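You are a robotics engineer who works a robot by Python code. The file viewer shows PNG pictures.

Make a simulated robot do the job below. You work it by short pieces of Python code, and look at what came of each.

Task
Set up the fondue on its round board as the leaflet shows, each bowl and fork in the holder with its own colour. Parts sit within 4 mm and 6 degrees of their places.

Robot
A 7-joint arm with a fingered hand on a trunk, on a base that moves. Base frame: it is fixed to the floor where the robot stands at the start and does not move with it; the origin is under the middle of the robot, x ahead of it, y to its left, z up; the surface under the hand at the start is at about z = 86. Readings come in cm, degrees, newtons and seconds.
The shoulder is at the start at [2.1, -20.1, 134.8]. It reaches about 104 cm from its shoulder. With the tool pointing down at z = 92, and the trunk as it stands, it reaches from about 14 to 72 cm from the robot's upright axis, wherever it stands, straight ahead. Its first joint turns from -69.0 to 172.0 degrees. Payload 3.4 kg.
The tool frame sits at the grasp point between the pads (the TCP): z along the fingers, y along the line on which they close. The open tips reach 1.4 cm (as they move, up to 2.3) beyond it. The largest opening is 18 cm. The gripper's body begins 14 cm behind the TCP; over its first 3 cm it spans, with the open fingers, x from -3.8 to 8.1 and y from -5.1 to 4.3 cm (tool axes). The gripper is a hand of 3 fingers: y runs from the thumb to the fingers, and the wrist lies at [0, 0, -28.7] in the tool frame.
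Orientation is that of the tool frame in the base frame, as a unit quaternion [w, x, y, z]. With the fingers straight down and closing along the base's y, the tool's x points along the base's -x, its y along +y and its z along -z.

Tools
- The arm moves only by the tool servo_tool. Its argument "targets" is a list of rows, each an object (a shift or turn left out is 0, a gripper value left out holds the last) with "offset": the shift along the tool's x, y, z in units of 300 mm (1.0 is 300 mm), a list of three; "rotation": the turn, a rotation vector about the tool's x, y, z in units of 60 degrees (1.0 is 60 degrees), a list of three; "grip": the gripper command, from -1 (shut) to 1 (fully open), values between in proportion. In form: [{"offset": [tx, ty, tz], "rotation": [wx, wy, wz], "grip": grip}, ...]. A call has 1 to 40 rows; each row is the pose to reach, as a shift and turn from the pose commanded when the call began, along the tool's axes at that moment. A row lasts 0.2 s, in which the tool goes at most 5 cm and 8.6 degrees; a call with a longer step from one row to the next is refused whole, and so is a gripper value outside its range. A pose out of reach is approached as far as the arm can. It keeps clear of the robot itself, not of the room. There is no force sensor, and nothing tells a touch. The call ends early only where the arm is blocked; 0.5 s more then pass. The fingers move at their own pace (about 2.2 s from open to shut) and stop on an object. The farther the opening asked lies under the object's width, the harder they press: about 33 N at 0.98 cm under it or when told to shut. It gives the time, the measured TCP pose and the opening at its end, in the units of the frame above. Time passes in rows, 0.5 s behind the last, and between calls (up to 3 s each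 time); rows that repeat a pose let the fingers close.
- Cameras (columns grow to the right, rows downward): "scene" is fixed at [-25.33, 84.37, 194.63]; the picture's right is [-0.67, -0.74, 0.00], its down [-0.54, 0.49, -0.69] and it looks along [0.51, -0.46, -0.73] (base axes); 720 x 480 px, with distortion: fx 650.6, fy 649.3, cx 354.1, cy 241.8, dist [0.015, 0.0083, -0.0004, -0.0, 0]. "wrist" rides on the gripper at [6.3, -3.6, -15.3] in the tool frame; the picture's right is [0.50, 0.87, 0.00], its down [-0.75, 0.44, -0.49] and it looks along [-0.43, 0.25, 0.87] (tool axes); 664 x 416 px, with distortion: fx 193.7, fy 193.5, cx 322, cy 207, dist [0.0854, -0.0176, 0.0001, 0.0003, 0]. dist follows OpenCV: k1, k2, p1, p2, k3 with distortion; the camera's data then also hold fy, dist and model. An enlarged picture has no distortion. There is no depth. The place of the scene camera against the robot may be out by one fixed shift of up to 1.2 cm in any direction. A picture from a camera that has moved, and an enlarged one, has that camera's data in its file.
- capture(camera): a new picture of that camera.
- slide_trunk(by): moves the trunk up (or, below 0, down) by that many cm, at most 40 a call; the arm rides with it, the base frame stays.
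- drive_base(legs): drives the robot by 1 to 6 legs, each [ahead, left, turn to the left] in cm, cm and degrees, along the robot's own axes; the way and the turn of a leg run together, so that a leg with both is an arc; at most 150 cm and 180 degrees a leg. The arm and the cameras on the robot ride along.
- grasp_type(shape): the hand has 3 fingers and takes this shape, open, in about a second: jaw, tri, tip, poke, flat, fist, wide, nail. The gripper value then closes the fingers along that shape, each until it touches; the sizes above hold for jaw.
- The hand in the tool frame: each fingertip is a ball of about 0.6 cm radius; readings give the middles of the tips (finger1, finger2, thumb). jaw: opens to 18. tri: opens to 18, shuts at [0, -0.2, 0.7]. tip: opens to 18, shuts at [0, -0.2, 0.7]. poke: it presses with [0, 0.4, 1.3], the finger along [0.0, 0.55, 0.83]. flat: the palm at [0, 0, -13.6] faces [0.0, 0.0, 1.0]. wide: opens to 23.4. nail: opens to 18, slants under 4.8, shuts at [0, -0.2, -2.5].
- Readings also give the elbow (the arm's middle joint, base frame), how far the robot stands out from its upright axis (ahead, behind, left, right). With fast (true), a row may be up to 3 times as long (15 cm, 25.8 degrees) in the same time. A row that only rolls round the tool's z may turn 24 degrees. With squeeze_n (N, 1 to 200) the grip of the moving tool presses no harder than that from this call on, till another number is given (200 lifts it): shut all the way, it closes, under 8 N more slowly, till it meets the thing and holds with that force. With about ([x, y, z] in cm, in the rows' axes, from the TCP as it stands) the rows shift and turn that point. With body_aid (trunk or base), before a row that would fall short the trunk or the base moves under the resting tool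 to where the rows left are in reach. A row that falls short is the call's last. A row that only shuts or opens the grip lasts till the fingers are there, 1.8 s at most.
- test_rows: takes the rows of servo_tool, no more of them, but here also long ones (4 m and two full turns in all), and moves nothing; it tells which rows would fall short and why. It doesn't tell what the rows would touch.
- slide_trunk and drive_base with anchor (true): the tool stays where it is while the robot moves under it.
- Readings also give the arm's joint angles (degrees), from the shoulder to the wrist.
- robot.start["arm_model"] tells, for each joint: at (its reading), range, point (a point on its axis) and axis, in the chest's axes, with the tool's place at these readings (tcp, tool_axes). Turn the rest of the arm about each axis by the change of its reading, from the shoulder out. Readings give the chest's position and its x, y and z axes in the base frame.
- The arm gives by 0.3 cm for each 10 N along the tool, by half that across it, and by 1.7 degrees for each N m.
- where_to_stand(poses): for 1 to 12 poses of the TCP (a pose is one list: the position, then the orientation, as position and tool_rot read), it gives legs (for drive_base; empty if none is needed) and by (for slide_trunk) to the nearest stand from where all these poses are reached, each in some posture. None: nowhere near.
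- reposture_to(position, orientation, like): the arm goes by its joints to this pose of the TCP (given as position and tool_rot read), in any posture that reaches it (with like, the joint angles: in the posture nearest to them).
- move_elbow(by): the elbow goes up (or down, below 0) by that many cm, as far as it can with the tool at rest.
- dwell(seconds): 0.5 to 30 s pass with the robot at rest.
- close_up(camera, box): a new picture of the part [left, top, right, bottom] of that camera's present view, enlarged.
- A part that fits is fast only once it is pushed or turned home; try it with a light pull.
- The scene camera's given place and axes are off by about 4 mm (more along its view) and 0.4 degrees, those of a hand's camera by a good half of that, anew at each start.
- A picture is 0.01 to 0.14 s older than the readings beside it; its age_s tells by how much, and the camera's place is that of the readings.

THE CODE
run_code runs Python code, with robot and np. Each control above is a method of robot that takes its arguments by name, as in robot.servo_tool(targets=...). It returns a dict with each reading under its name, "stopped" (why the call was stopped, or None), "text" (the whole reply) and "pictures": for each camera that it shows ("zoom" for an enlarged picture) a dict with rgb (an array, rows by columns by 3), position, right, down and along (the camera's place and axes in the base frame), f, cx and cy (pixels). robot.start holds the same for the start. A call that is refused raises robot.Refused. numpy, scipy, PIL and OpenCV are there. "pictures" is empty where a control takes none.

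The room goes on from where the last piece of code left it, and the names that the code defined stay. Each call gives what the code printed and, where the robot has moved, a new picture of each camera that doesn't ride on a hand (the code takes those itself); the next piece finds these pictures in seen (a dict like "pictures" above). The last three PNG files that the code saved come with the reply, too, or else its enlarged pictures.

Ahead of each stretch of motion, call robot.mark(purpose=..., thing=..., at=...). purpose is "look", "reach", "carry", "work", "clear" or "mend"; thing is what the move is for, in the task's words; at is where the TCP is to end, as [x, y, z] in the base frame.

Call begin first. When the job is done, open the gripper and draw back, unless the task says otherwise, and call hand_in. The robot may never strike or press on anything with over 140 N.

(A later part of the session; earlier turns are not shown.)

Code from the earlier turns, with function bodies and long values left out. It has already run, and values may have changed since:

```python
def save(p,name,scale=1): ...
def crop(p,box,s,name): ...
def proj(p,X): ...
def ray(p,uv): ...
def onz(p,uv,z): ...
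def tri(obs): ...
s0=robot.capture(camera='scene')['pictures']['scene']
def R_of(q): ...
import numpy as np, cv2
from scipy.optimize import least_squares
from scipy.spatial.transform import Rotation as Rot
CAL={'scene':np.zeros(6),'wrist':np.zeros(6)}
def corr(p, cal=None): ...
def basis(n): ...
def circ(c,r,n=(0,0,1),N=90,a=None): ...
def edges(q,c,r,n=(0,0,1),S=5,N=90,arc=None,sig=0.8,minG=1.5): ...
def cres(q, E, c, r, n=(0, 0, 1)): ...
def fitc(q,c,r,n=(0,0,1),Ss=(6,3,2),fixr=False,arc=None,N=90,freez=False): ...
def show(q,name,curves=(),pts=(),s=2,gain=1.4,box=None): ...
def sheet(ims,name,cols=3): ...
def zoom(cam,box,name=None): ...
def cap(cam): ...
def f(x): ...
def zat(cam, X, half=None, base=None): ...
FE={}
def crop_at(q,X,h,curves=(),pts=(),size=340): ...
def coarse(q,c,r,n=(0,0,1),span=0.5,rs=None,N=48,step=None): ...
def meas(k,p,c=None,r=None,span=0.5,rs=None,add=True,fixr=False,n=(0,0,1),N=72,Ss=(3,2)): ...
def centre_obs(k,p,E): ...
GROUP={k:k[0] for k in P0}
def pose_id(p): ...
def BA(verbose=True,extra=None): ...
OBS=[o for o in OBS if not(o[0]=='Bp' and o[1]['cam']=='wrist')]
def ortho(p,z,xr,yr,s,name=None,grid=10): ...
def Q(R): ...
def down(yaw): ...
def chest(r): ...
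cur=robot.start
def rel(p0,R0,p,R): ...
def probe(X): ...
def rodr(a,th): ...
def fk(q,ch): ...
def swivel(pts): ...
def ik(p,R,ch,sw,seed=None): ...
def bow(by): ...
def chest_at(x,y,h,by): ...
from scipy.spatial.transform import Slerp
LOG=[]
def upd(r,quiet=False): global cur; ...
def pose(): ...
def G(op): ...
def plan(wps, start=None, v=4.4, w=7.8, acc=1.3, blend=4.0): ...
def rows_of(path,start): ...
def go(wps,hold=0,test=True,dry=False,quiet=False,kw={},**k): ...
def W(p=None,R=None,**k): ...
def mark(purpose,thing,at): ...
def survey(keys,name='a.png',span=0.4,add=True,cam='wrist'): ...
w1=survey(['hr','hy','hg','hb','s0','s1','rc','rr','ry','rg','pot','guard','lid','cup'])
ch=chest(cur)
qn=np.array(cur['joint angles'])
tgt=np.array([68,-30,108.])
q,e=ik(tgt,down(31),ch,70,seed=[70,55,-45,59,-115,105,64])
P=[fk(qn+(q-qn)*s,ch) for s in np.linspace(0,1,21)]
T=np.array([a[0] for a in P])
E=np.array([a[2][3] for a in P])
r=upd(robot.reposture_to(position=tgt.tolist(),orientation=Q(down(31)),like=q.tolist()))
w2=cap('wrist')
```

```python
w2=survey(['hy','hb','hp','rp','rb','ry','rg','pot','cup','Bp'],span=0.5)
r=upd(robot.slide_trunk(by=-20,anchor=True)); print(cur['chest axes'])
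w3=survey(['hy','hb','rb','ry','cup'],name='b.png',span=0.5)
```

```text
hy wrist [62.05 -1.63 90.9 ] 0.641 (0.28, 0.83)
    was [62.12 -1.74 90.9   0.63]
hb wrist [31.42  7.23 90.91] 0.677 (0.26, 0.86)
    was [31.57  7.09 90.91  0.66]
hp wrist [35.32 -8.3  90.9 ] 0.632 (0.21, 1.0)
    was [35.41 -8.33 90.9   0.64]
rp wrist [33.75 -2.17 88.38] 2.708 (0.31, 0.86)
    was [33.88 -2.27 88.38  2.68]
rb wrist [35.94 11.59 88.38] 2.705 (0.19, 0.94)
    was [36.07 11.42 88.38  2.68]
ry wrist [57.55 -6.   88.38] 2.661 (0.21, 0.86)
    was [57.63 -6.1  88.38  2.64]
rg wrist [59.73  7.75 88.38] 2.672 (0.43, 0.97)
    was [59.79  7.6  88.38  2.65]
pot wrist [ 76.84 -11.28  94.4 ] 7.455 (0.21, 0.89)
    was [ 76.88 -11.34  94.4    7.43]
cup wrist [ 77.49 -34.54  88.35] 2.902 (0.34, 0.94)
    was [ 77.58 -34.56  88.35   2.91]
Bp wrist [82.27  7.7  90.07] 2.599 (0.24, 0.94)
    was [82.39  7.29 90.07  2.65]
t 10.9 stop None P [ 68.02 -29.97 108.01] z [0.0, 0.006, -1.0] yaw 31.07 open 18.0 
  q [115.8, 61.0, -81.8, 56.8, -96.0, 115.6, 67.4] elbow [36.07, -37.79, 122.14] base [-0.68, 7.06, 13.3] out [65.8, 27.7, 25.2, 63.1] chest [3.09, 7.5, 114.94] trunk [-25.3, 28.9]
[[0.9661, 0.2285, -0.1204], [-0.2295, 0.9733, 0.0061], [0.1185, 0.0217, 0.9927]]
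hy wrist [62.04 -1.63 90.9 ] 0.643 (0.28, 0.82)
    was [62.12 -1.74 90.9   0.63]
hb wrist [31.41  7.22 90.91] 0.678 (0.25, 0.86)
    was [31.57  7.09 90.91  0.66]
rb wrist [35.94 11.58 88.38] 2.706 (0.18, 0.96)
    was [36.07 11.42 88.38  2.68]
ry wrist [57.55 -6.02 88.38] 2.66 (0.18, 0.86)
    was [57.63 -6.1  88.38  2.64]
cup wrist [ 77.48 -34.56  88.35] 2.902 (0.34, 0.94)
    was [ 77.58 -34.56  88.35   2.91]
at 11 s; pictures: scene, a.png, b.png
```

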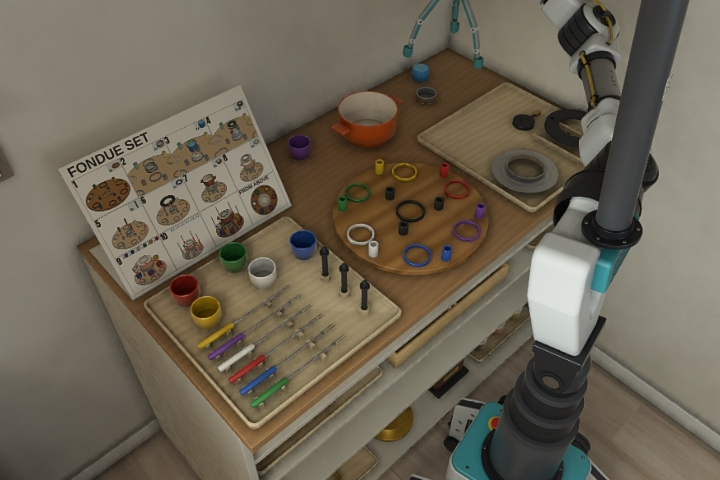

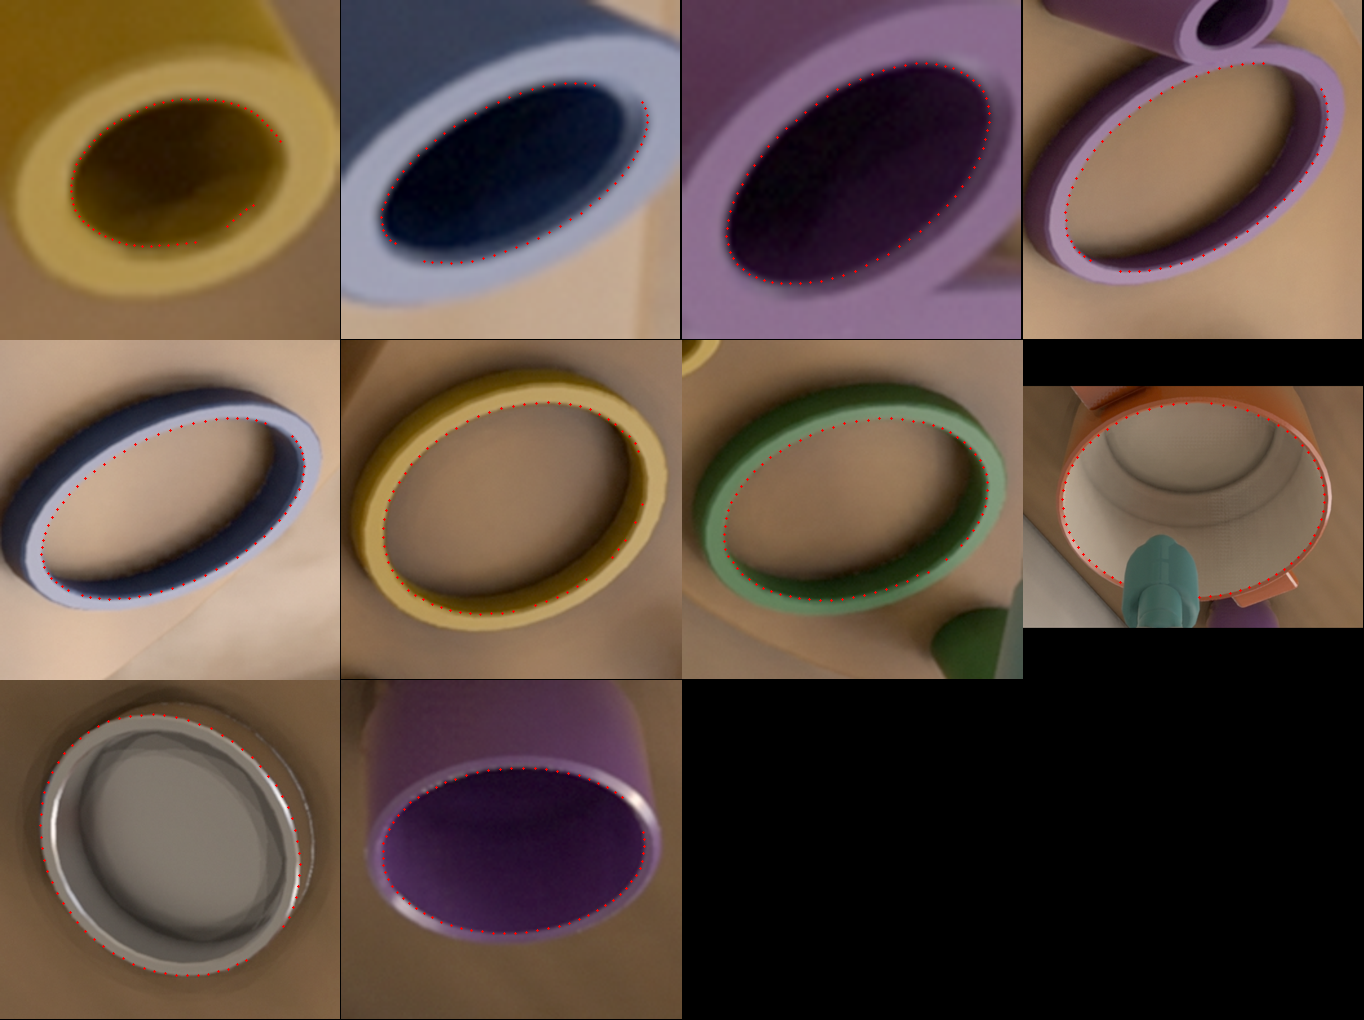

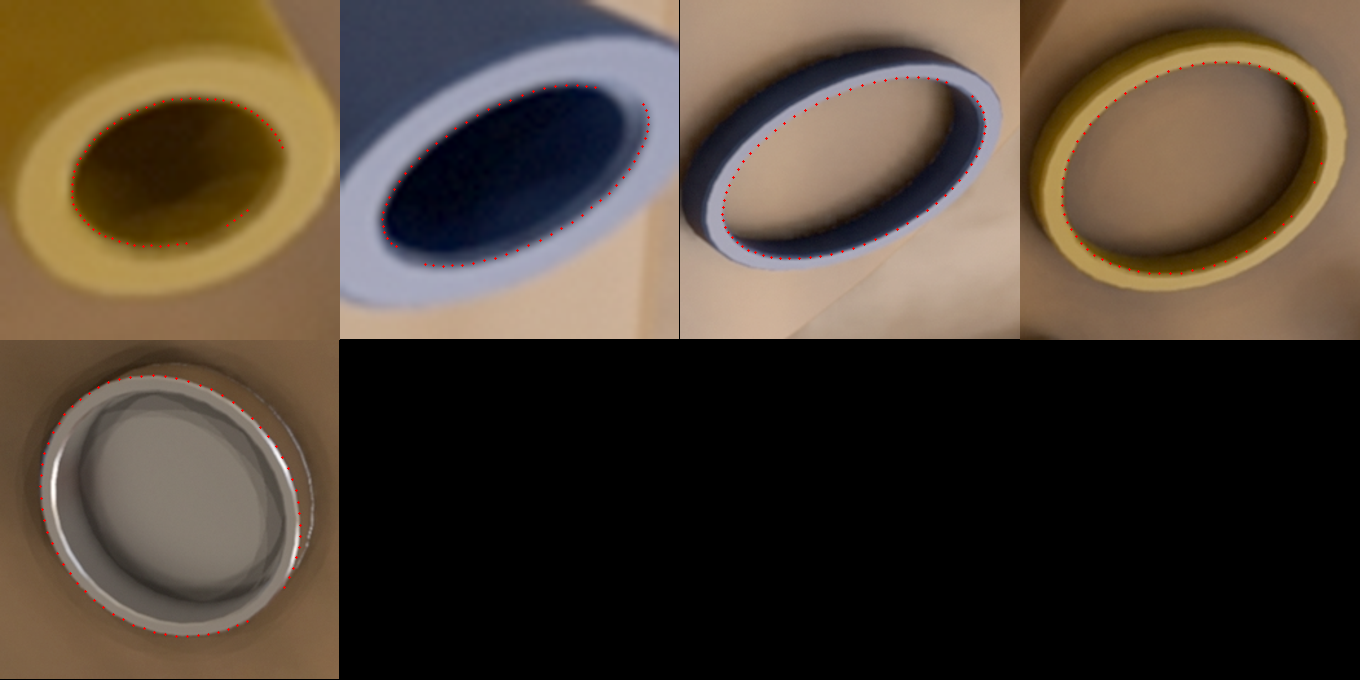

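```python
OBS=[o for o in OBS if pose_id(o[1])!=pose_id(w1)]
r=go([W([77.5,-34.55,95],down(31),g=8.4),W([77.5,-34.55,92],v=2)],hold=1)
print(cur['fingertips'])
w4=survey(['cup','can'],span=0.5)
save(w4,'b.png',2)
show(corr(zat('scene',pose()[0]+[0,0,3],half=60,base=s0)),'c.png',s=1.5)
```

```text
t 14.0 stop None P [ 77.45 -34.72  91.92] z [-0.001, -0.004, -1.0] yaw 30.96 open 8.37 
  q [101.2, 50.9, -83.1, 29.1, -98.3, 97.2, 50.0] elbow [41.55, -31.8, 117.13] base [-0.68, 7.06, 13.3] out [72.7, 27.7, 25.2, 69.7] chest [3.14, 7.51, 114.94] trunk [-25.3, 28.9]
[[4.27, 2.4, 0.67], [-4.06, 2.4, 0.65], [0.0, -4.8, 0.7]]
cup wrist [ 77.41 -34.45  88.35] 2.926 (0.43, 0.94)
    was [ 77.58 -34.56  88.35   2.91]
can wrist [ 86.38 -41.22  89.47] 2.228 (0.1, 0.54)
    was [ 86.45 -41.29  89.47   2.21]
at 14 s; pictures: scene, a.png, b.png, c.png
```

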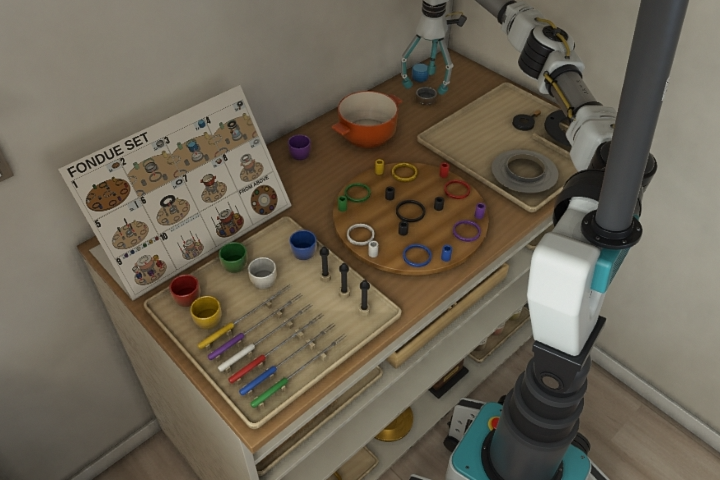

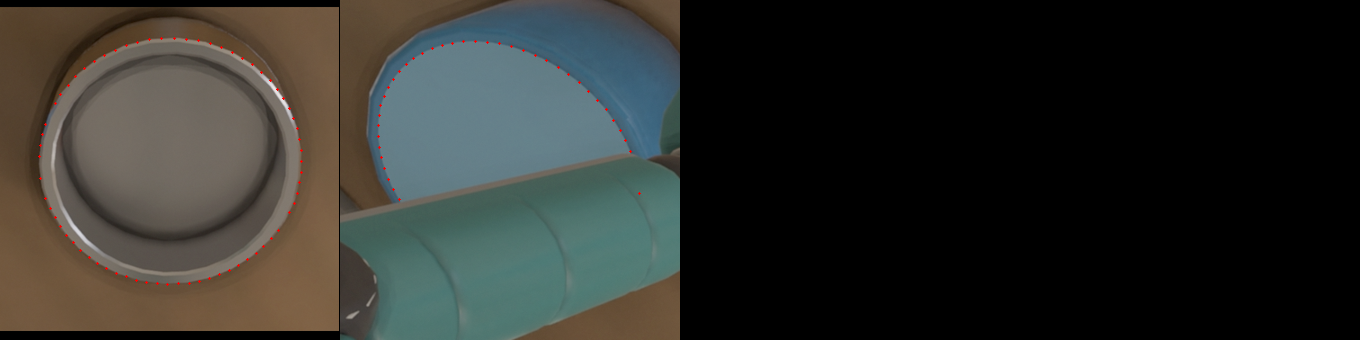

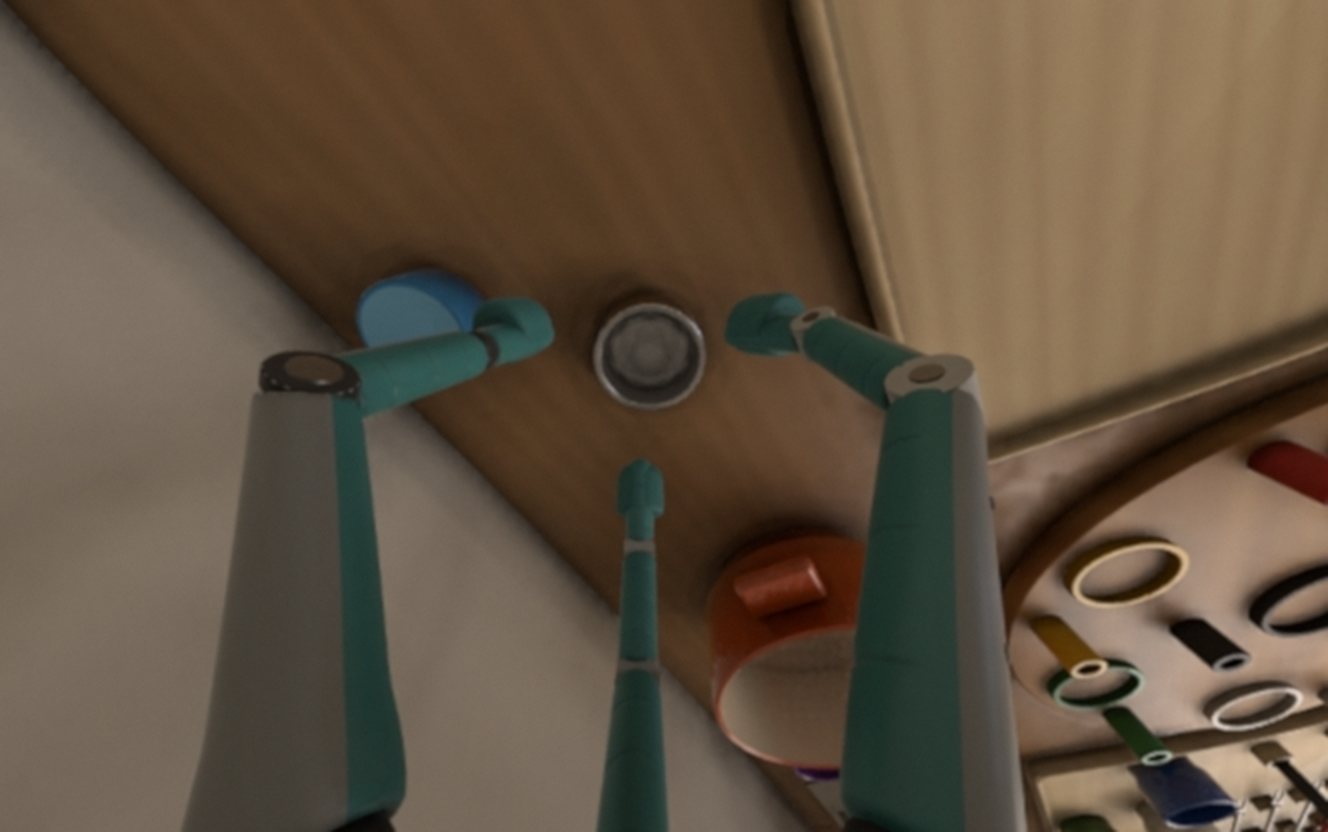

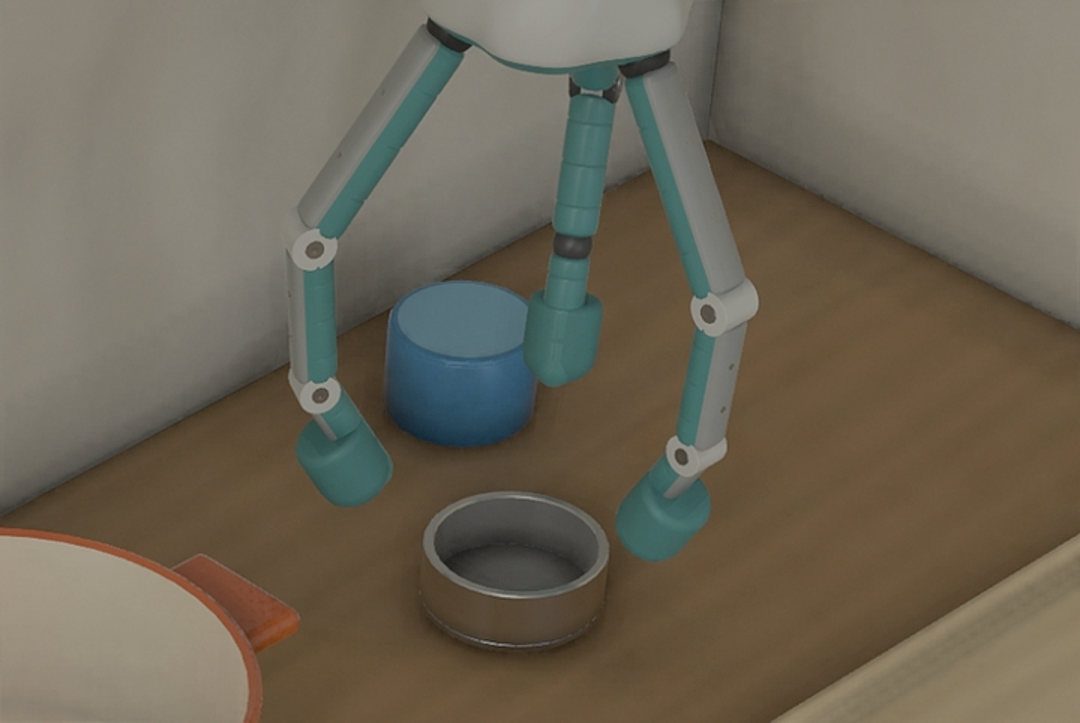

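```python
# faster bundle adjustment
def BA(verbose=True,st=0.08,sr=0.05):
    ob=[]
    for o_ in OBS:
        k,p,E=o_
        if len(E)<=15: continue
        key=(k,id(p),len(E))
        if key not in CO: CO[key]=centre_obs(k,p,E)
        uv,rr=CO[key]; d=ray(p,uv)[0]; A=np.stack([p['right'],p['down'],p['along']],1); U,_,Vt=np.linalg.svd(A)
        dc=np.linalg.solve(A,d); ob.append((k,p,dc/np.linalg.norm(dc),U@Vt,rr))
    ks=sorted({o[0] for o in ob}); ids=sorted({pose_id(o[1]) for o in ob}-{None}); nk=len(ks)
    ki=np.array([ks.index(o[0]) for o in ob]); pi=np.array([ids.index(pose_id(o[1]))+1 if o[1]['cam']=='wrist' else 0 for o in ob])
    DC=np.array([o[2] for o in ob]); AA=np.array([o[3] for o in ob]); PP=np.array([o[1]['position'] for o in ob]); FF=np.array([o[1]['f'] for o in ob])
    e1=np.cross([0,1,0],DC); e1/=np.linalg.norm(e1,axis=1,keepdims=True); e2=np.cross(DC,e1); z0=np.array([FE[k][2] for k in ks])
    grp=[[i for i,k in enumerate(ks) if GROUP.get(k)==g] for g in set(GROUP.values())]; grp=[g for g in grp if len(g)>1]
    def f(x):
        X=x[12:12+3*nk].reshape(-1,3); D=x[12+3*nk:].reshape(-1,6); cal=np.vstack([x[:6],x[6:12]+D])[pi]
        v=np.einsum('nji,nj->ni',AA,X[ki]-PP)-cal[:,3:]; v=Rot.from_rotvec(cal[:,:3]).apply(v,inverse=True); L=np.linalg.norm(v,axis=1)
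        s=np.hypot(0.5*L/FF,0.02)
        return np.r_[np.stack([(v*e1).sum(1)/s,(v*e2).sum(1)/s],1).ravel(),x[:3]/np.radians(0.35),x[3:6]/0.8,x[6:9]/np.radians(0.2),x[9:12]/0.2,(D[:,:3]/np.radians(sr)).ravel(),(D[:,3:]/st).ravel(),np.concatenate([(X[g,2]-X[g,2].mean())/0.015 for g in grp]),(X[:,2]-z0)/3]
    x0=np.concatenate([CAL['scene'],CAL['wrist']]+[FE[k][:3] for k in ks]+[np.zeros(6*len(ids))])
    o=least_squares(f,x0,loss='soft_l1',x_scale='jac',max_nfev=40); x=o.x
    sd=np.sqrt(np.diag(np.linalg.pinv(o.jac.T@o.jac)))
    CAL['scene']=x[:6].copy(); CAL['wrist']=x[6:12].copy()
    print('scene',np.degrees(x[:3]),x[3:6],'wrist',np.degrees(x[6:9]),x[9:12],'sd',np.degrees(sd[6:9]),sd[9:12],'cost',round(o.cost,1),len(ob))
    D=x[12+3*nk:].reshape(-1,6); print('pose dev rms',np.degrees(D[:,:3]).std(0),D[:,3:].std(0))
    for i,k in enumerate(ks):
        FE[k][:3]=x[12+3*i:15+3*i]; FE[k][3]=np.median([o_[4] for o_ in ob if o_[0]==k])
        if verbose is True or (verbose and k in verbose): print(k,FE[k],'sd',sd[12+3*i:15+3*i],'res',[round(float(np.linalg.norm(o.fun[2*j:2*j+2])),1) for j,o_ in enumerate(ob) if o_[0]==k])
CO={}
BA(['cup','can','rc','lid'])
P,R=pose(); tips=P+R.apply(np.array(cur['fingertips']))
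def sph(q,c,r): return circ(c,r,n=np.array(c)-q['position'],N=40)
ims=[]
for cam in('scene','wrist'):
    for t in tips:
        q=corr(zat(cam,t)); rad=(t-P)*[1,1,0]; rad/=np.linalg.norm(rad)
        grid=np.array([P+rad*a+[0,0,-b] for a in np.arange(4,7.1,.5) for b in np.arange(-1.5,2.6,.5)])
        ims.append(crop_at(q,t,75 if cam=='scene' else 200,[sph(q,t,.6),grid],size=440))
sheet(ims,'a.png',3)
```

```text
scene [-0.27 -0.12 -0.2 ] [-0.11  0.8   0.75] wrist [-0.03 -0.23 -0.08] [ 0.01 -0.01 -0.04] sd [0.07 0.09 0.13] [0.18 0.17 0.19] cost 5.0 70
pose dev rms [0.02 0.   0.01] [0.02 0.02 0.02]
can [ 86.25 -41.26  89.61   2.21] sd [0.23 0.21 0.23] res [0.3, 0.4, 0.2]
cup [ 77.37 -34.56  88.51   2.92] sd [0.19 0.18 0.22] res [0.8, 0.3, 0.3, 0.2, 0.2]
lid [ 51.21 -45.04  88.15   1.19] sd [0.18 0.19 0.23] res [0.5, 0.5]
rc [46.83  2.46 88.54  2.96] sd [0.15 0.16 0.23] res [0.0]
at 14 s; pictures: a.png
```

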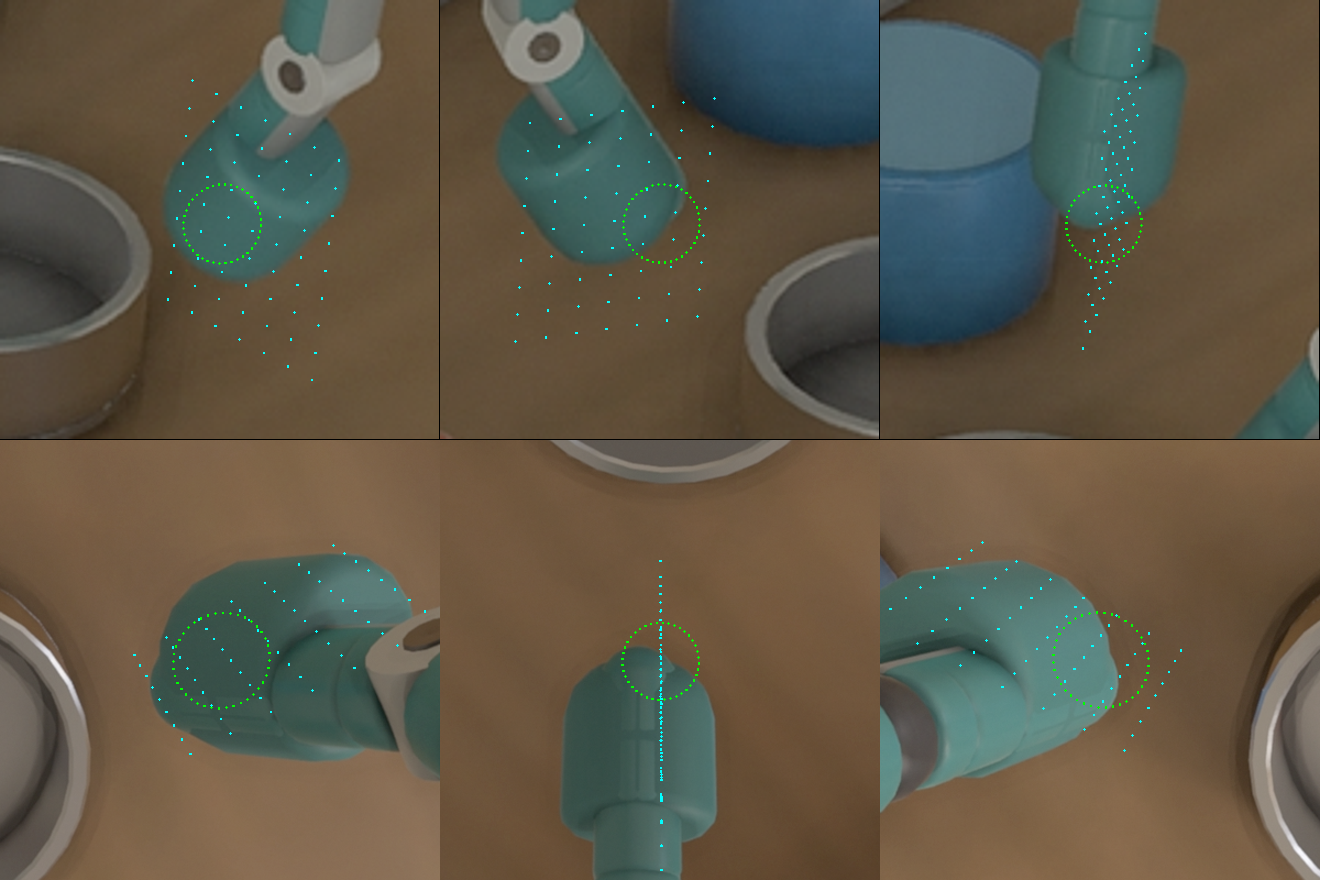

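```python
FIX=[]
offs={'scene':[(-16,-28),(-12,-28),(-10,-32)],'wrist':[(-22,19),(-24,24),(-31,19)]}
for cam,sc in(('scene',440/150),('wrist',1.1)):
    for t,d in zip(tips,offs[cam]):
        p=zat(cam,t); FIX.append((p,proj(corr(p),t)[0]+np.array(d)/sc,t.copy(),0.07 if cam=='wrist' else 0.15))
def BA(verbose=True,st=0.08,sr=0.05):
    def prep(p,uv):
        d=ray(p,uv)[0]; A=np.stack([p['right'],p['down'],p['along']],1); U,_,Vt=np.linalg.svd(A); dc=np.linalg.solve(A,d); return dc/np.linalg.norm(dc),U@Vt
    ob=[]
    for k,p,E in OBS:
        if len(E)<=15: continue
        key=(k,id(p),len(E))
        if key not in CO: CO[key]=centre_obs(k,p,E)
        ob.append((k,p)+prep(p,CO[key][0])+(CO[key][1],))
    ks=sorted({o[0] for o in ob}); ids=sorted({pose_id(o[1]) for o in ob}-{None}); nk=len(ks); n0=len(ob)
    ki=[ks.index(o[0]) for o in ob]; pi=[ids.index(pose_id(o[1]))+2 if o[1]['cam']=='wrist' else 0 for o in ob]; S0=[0.02]*n0
    al=list(ob)
    for j,(p,uv,X,s) in enumerate(FIX): al.append((None,p)+prep(p,uv)); ki.append(nk+j); pi.append(int(p['cam']=='wrist')); S0.append(s)
    XF=np.array([a[2] for a in FIX]); S0=np.array(S0)
    DC=np.array([o[2] for o in al]); AA=np.array([o[3] for o in al]); PP=np.array([o[1]['position'] for o in al]); FF=np.array([o[1]['f'] for o in al])
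    e1=np.cross([0,1,0],DC); e1/=np.linalg.norm(e1,axis=1,keepdims=True); e2=np.cross(DC,e1); z0=np.array([FE[k][2] for k in ks])
    grp=[[i for i,k in enumerate(ks) if GROUP.get(k)==g] for g in set(GROUP.values())]; grp=[g for g in grp if len(g)>1]
    def f(x):
        X=x[12:12+3*nk].reshape(-1,3); D=x[12+3*nk:].reshape(-1,6); cal=np.vstack([x[:6],x[6:12],x[6:12]+D])[pi]
        v=np.einsum('nji,nj->ni',AA,np.vstack([X,XF])[ki]-PP)-cal[:,3:]; v=Rot.from_rotvec(cal[:,:3]).apply(v,inverse=True); L=np.linalg.norm(v,axis=1)
        s=np.hypot(0.5*L/FF,S0)
        return np.r_[np.stack([(v*e1).sum(1)/s,(v*e2).sum(1)/s],1).ravel(),x[:3]/np.radians(0.4),x[3:6]/0.9,x[6:9]/np.radians(0.25),x[9:12]/0.35,(D[:,:3]/np.radians(sr)).ravel(),(D[:,3:]/st).ravel(),np.concatenate([(X[g,2]-X[g,2].mean())/0.015 for g in grp]),(X[:,2]-z0)/3]
    x0=np.concatenate([CAL['scene'],CAL['wrist']]+[FE[k][:3] for k in ks]+[np.zeros(6*len(ids))])
    o=least_squares(f,x0,loss='soft_l1',x_scale='jac',max_nfev=40); x=o.x
    sd=np.sqrt(np.diag(np.linalg.pinv(o.jac.T@o.jac)))
    CAL['scene']=x[:6].copy(); CAL['wrist']=x[6:12].copy()
    print('scene',np.degrees(x[:3]),x[3:6],'wrist',np.degrees(x[6:9]),x[9:12],'sd',np.degrees(sd[6:9]),sd[9:12],'cost',round(o.cost,1),len(ob))
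    D=x[12+3*nk:].reshape(-1,6); print('pose dev rms',np.degrees(D[:,:3]).std(0),D[:,3:].std(0),'fix res',o.fun[2*n0:2*len(al)].round(1))
    for i,k in enumerate(ks):
        FE[k][:3]=x[12+3*i:15+3*i]; FE[k][3]=np.median([o_[4] for o_ in ob if o_[0]==k])
        if verbose is True or (verbose and k in verbose): print(k,FE[k],'sd',sd[12+3*i:15+3*i],'res',[round(float(np.linalg.norm(o.fun[2*j:2*j+2])),1) for j,o_ in enumerate(ob) if o_[0]==k])
BA(['cup','can','rc','lid','s0','hr','pot'])
def cyl(c,r,zs): return [circ([c[0],c[1],c[2]+z],r,N=60) for z in zs]
ims=[]
for k,r_,zs,h in(('cup',2.91,[0,-2.2,-2.4],85),('can',2.5,[0,-3.2,-3.5],85),('rc',3.42,[0,-0.6,-0.8],105),('s1',1.1,[0,-2.4,-2.6],70),('hb',1.1,[0,-3.0,-3.2],80),('lid',2.8,[0,-1.2,-1.5],100)):
    q=corr(zat('scene',FE[k][:3],base=s0)); ims.append(crop_at(q,FE[k][:3]+[0,0,zs[1]/2],h,cyl(FE[k],r_,zs),size=450))
sheet(ims,'a.png',3)
```

```text
scene [-0.29 -0.05 -0.12] [-0.13  1.04  1.29] wrist [-0.04 -0.29  0.01] [ 0.36 -0.32  0.23] sd [0.07 0.09 0.12] [0.05 0.05 0.11] cost 7.0 70
pose dev rms [0.01 0.   0.01] [0.02 0.01 0.03] fix res [ 0.3 -0.1 -0.2 -0.  -0.4  0.3  0.1 -0.1  0.6 -0.5 -0.2  0.1]
can [ 85.82 -41.2   89.31   2.21] sd [0.1  0.08 0.1 ] res [0.2, 0.3, 0.1]
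cup [ 76.99 -34.5   88.21   2.92] sd [0.07 0.07 0.1 ] res [0.8, 0.2, 0.3, 0.2, 0.2]
hr [ 50.33 -12.8   90.75   0.63] sd [0.09 0.09 0.1 ] res [0.1, 0.1]
lid [ 50.87 -44.89  87.86   1.19] sd [0.08 0.09 0.11] res [0.6, 0.5]
pot [ 76.36 -11.43  94.21   7.45] sd [0.09 0.08 0.1 ] res [0.2, 0.3, 0.1]
rc [46.61  2.46 88.25  2.96] sd [0.12 0.13 0.1 ] res [0.0]
s0 [53.31  2.64 90.16  0.62] sd [0.12 0.13 0.11] res [0.0]
at 14 s; pictures: a.png
```

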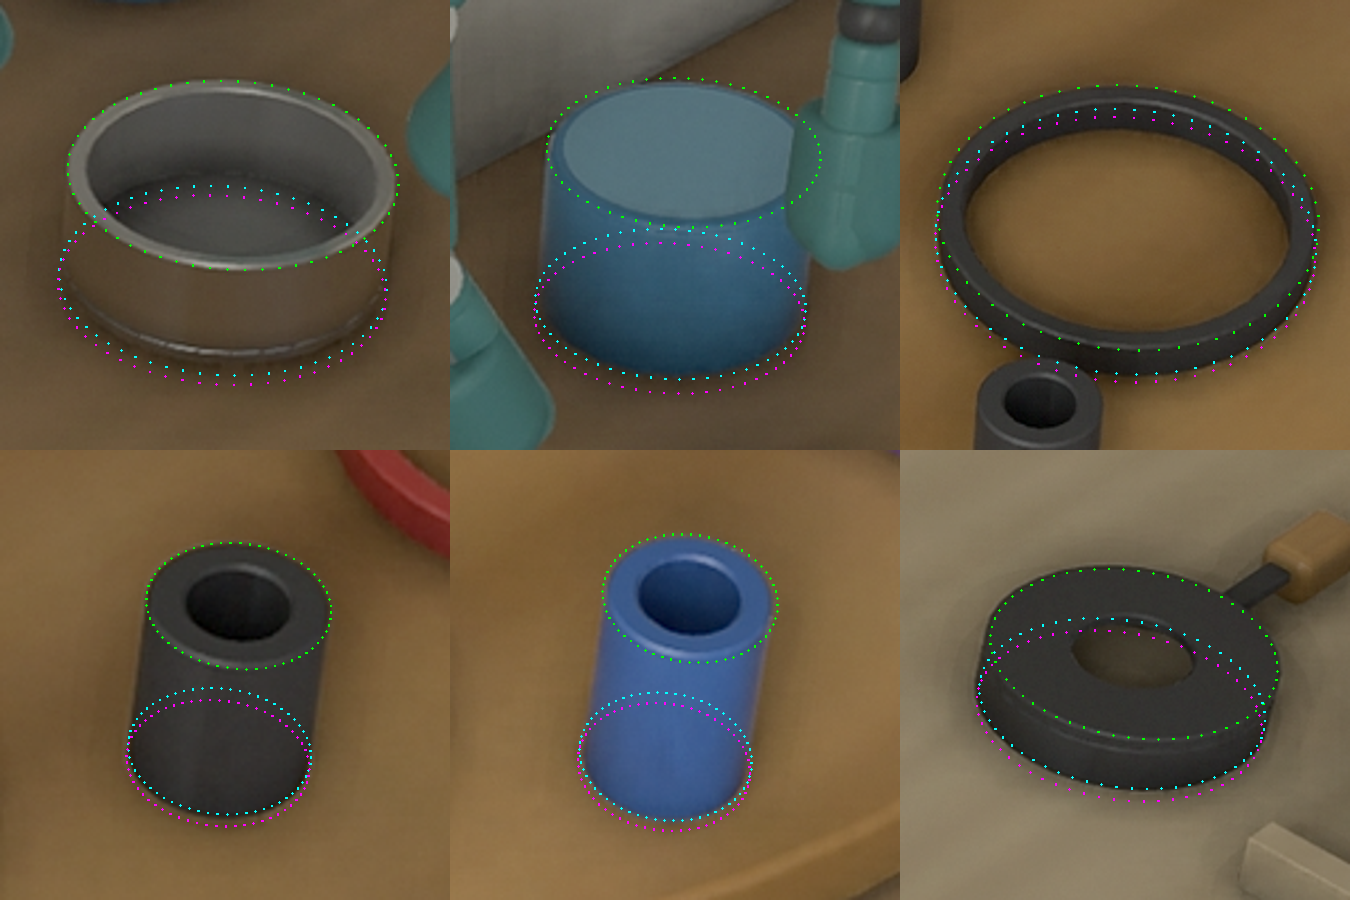

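```python
def grip(op,n=None,rows=1,quiet=False):
    kw={'squeeze_n':n} if n else {}
    r=upd(robot.servo_tool(targets=[{'grip':G(op)}]*rows,**kw),quiet); print('  tips',r['fingertips']); return r
r=go([W([76.99,-34.5,90.3],down(31),v=1.5,b=1),W([76.99,-34.5,88.35],v=1.2)])
r=grip(0,12)
w5=cap('wrist')
ims=[meas('cup',zat('wrist',FE['cup'][:3],half=70),span=0.4,add=False)]
ims.append(show(corr(zat('scene',pose()[0],base=s0)),None,s=1.5)); ims[1].save('b.png'); ims[0].save('a.png')
```

```text
t 15.3 stop None P [ 76.91 -34.47  88.46] z [-0.001, -0.004, -1.0] yaw 30.96 open 8.37 
  q [97.2, 53.1, -82.5, 33.6, -97.0, 94.3, 52.4] elbow [40.49, -33.22, 115.48] base [-0.68, 7.06, 13.3] out [72.3, 27.7, 25.2, 69.4] chest [3.12, 7.54, 114.8] trunk [-25.3, 28.9]
t 17.1 stop None P [ 76.92 -34.48  88.43] z [-0.001, -0.004, -1.0] yaw 30.96 open 5.17 
  q [97.2, 53.1, -82.5, 33.6, -96.9, 94.3, 52.4] elbow [40.49, -33.22, 115.48] base [-0.68, 7.06, 13.3] out [71.8, 27.7, 25.2, 69.4] chest [3.12, 7.53, 114.8] trunk [-25.3, 28.9]
  tips [[2.71, 1.57, 0.69], [-2.77, 1.71, 0.68], [-0.09, -3.07, 0.7]]
cup wrist [ 76.84 -34.39  88.21] 2.882 (0.46, 0.83)
at 17 s; pictures: scene, b.png, a.png
```

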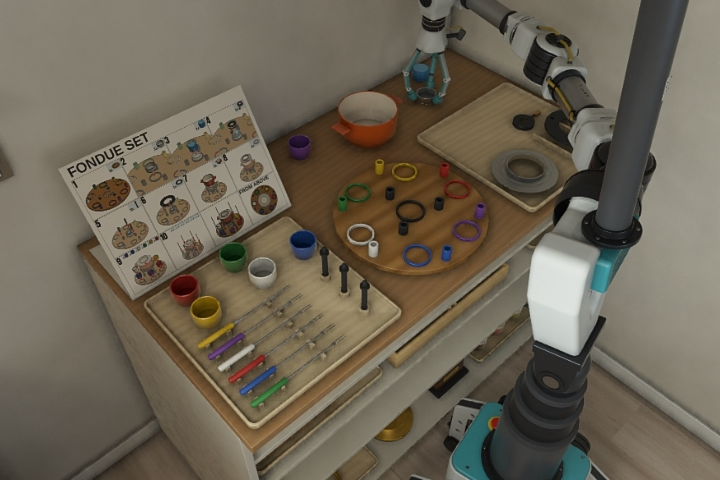

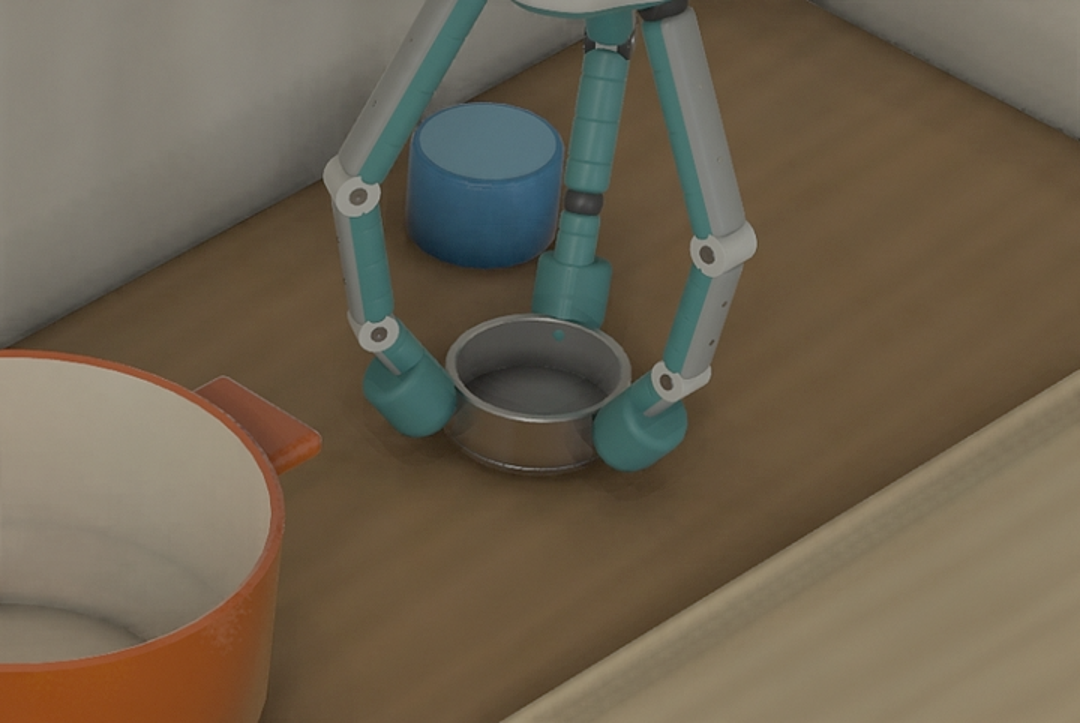

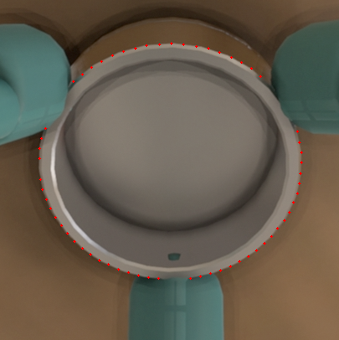

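```python
c=FE['rc'][:3].copy()
OBS=[o for o in OBS]  # the cup's old observations stay valid for calibration
mark('carry','burner cup',[c[0],c[1],90.0])
r=go([W([76.0,-33.5,98.5],down(31),v=2.5),W([c[0],c[1],98],b=4),W([c[0]+.08,c[1]-.09,92.3],v=2)])
w6=survey(['s0','s1','s2','hy','hg','hw','rg','rw'],span=0.4)
save(w6,'b.png',2)
show(corr(zat('scene',pose()[0],base=s0)),'c.png',s=1.5)
```

```text
t 22.4 stop None P [46.66  2.34 92.45] z [0.001, 0.002, -1.0] yaw 30.96 open 0.0 
  q [99.8, 51.7, -82.8, 114.5, -84.7, 97.7, 135.5] elbow [41.21, -32.4, 116.3] base [-0.68, 7.06, 13.3] out [55.9, 27.6, 25.3, 56.1] chest [3.16, 7.68, 114.67] trunk [-25.3, 28.9]
s0 wrist [53.13  2.59 90.16] 0.612 (0.18, 0.79)
    was [53.31  2.64 90.16  0.62]
s1 wrist [43.11 -3.39 90.16] 0.616 (0.2, 0.94)
    was [43.22 -3.39 90.16  0.62]
s2 wrist [42.97  8.36 90.16] 0.641 (0.45, 0.62)
    was [43.04  8.39 90.16  0.63]
hy wrist [61.44 -1.87 90.75] 0.635 (0.25, 1.0)
    was [61.7  -1.86 90.75  0.64]
hg wrist [57.71 13.35 90.75] 0.626 (0.34, 1.0)
    was [57.88 13.47 90.75  0.65]
hw wrist [43.02 17.85 90.75] 0.658 9
    was [42.74 17.88 90.75  0.66]
rg wrist [59.2   7.37 88.25] 2.615 (0.24, 1.0)
    was [59.41  7.43 88.25  2.66]
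rw wrist [48.58 16.1  88.25] 2.665 (0.37, 0.67)
    was [48.71 16.15 88.25  2.66]
at 22 s; pictures: scene, a.png, b.png, c.png
```

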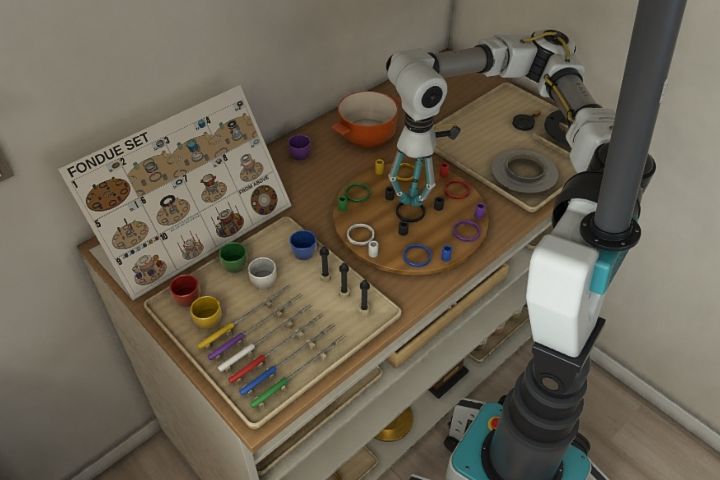

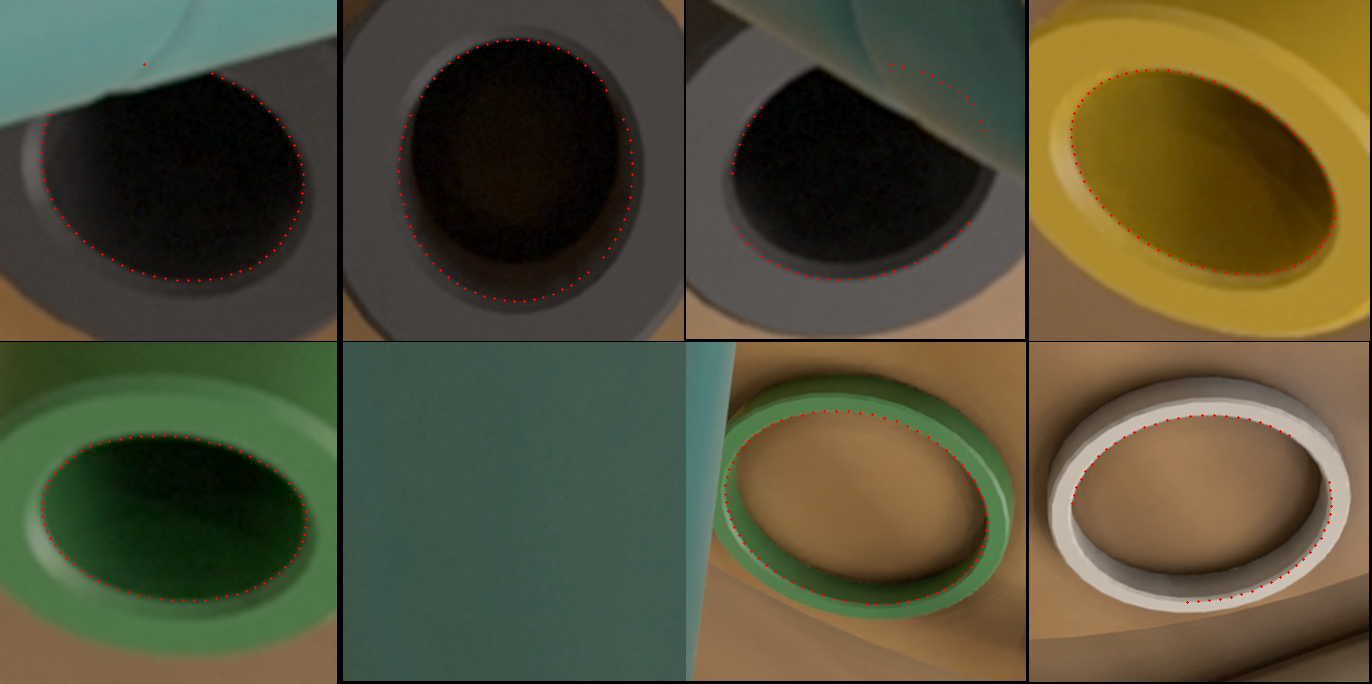

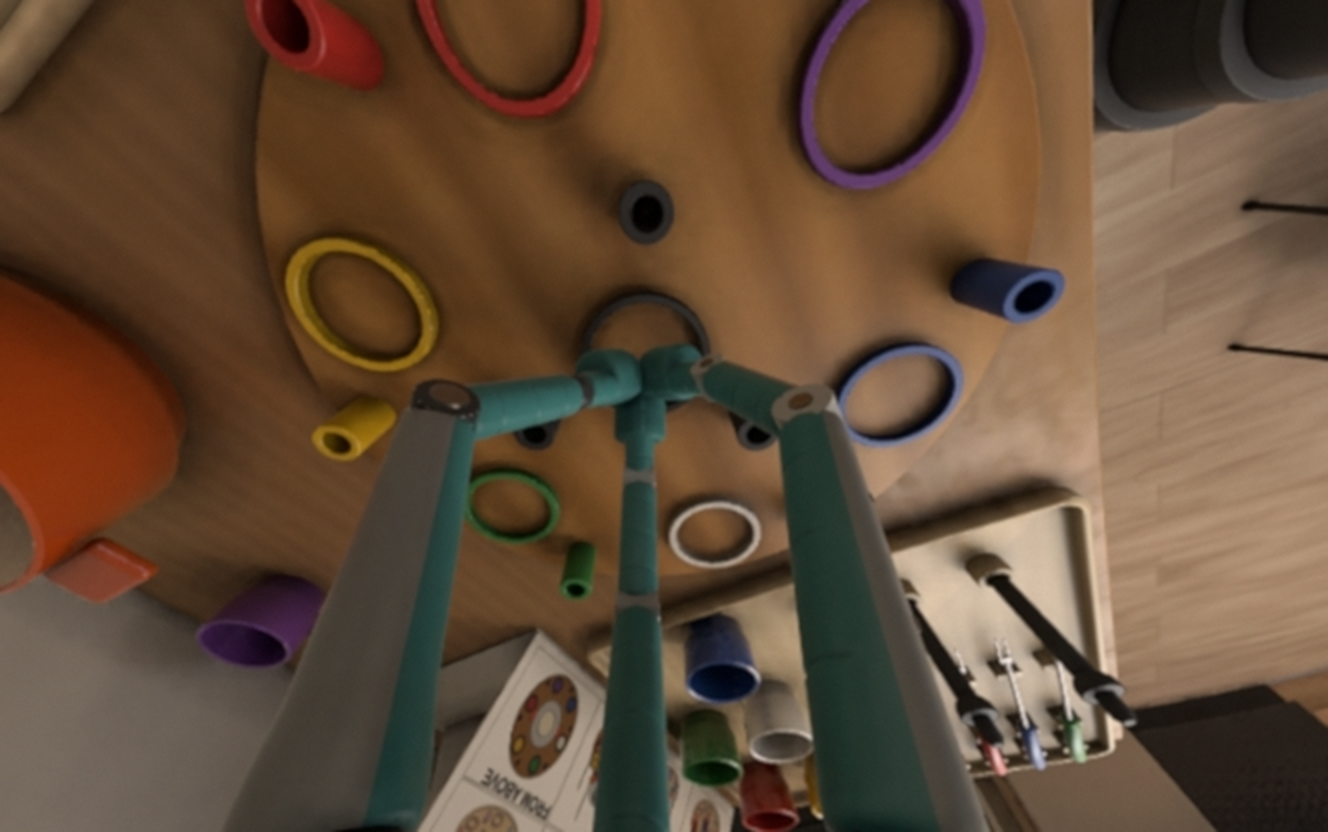

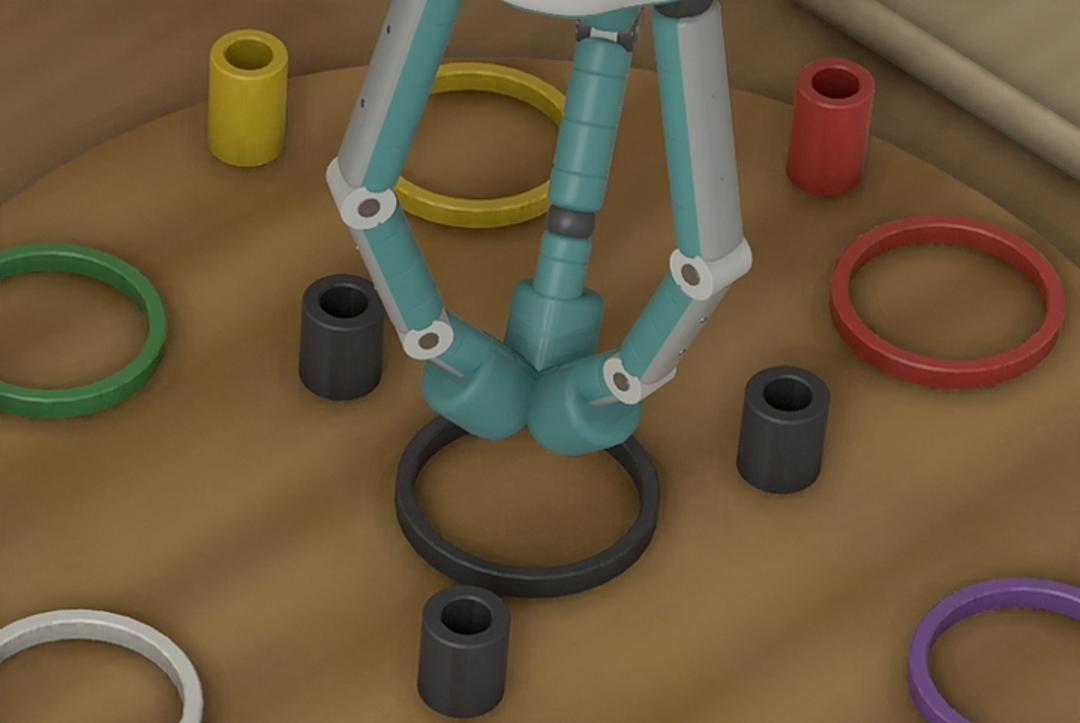

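```python
OBS=[o for o in OBS if not(pose_id(o[1])==pose_id(w6) and o[0] in('hw','s2','rw'))]
print(r['text'])
show(corr(zoom('scene',[330,20,570,180])),'a.png',s=1.8)
show(corr(zoom('scene',[370,40,490,120])),'b.png',s=1.5)
print(proj(corr(s0),FE['cup'][:3]),proj(corr(w6),FE['cup'][:3]))
```

```text
time_s: 22.4
position: [46.66, 2.34, 92.45]
tool_rot: [0.001, -0.267, 0.964, 0.001]
opening: 0.0
shape: jaw
fingertips: [[0.41, 0.25, 0.64], [-0.42, 0.18, 0.62], [-0.05, -0.42, 0.79]]
joint angles: [99.8, 51.7, -82.8, 114.5, -84.7, 97.7, 135.5]
elbow: [41.21, -32.4, 116.3]
joints allow a turn about the tool's z of: [30.0, -300.0]
trunk travel left (down, up): [-25.3, 28.9]
robot x, y, heading: [-0.68, 7.06, 13.3]
stands out: [55.9, 27.6, 25.3, 56.1]
chest position: [3.16, 7.68, 114.67]
chest axes: [[0.9658, 0.2282, -0.1233], [-0.2294, 0.9733, 0.0044], [0.121, 0.0241, 0.9924]]
[[426.36  92.66]] [[2070.11  911.01]]
at 22 s; pictures: a.png, b.png
```

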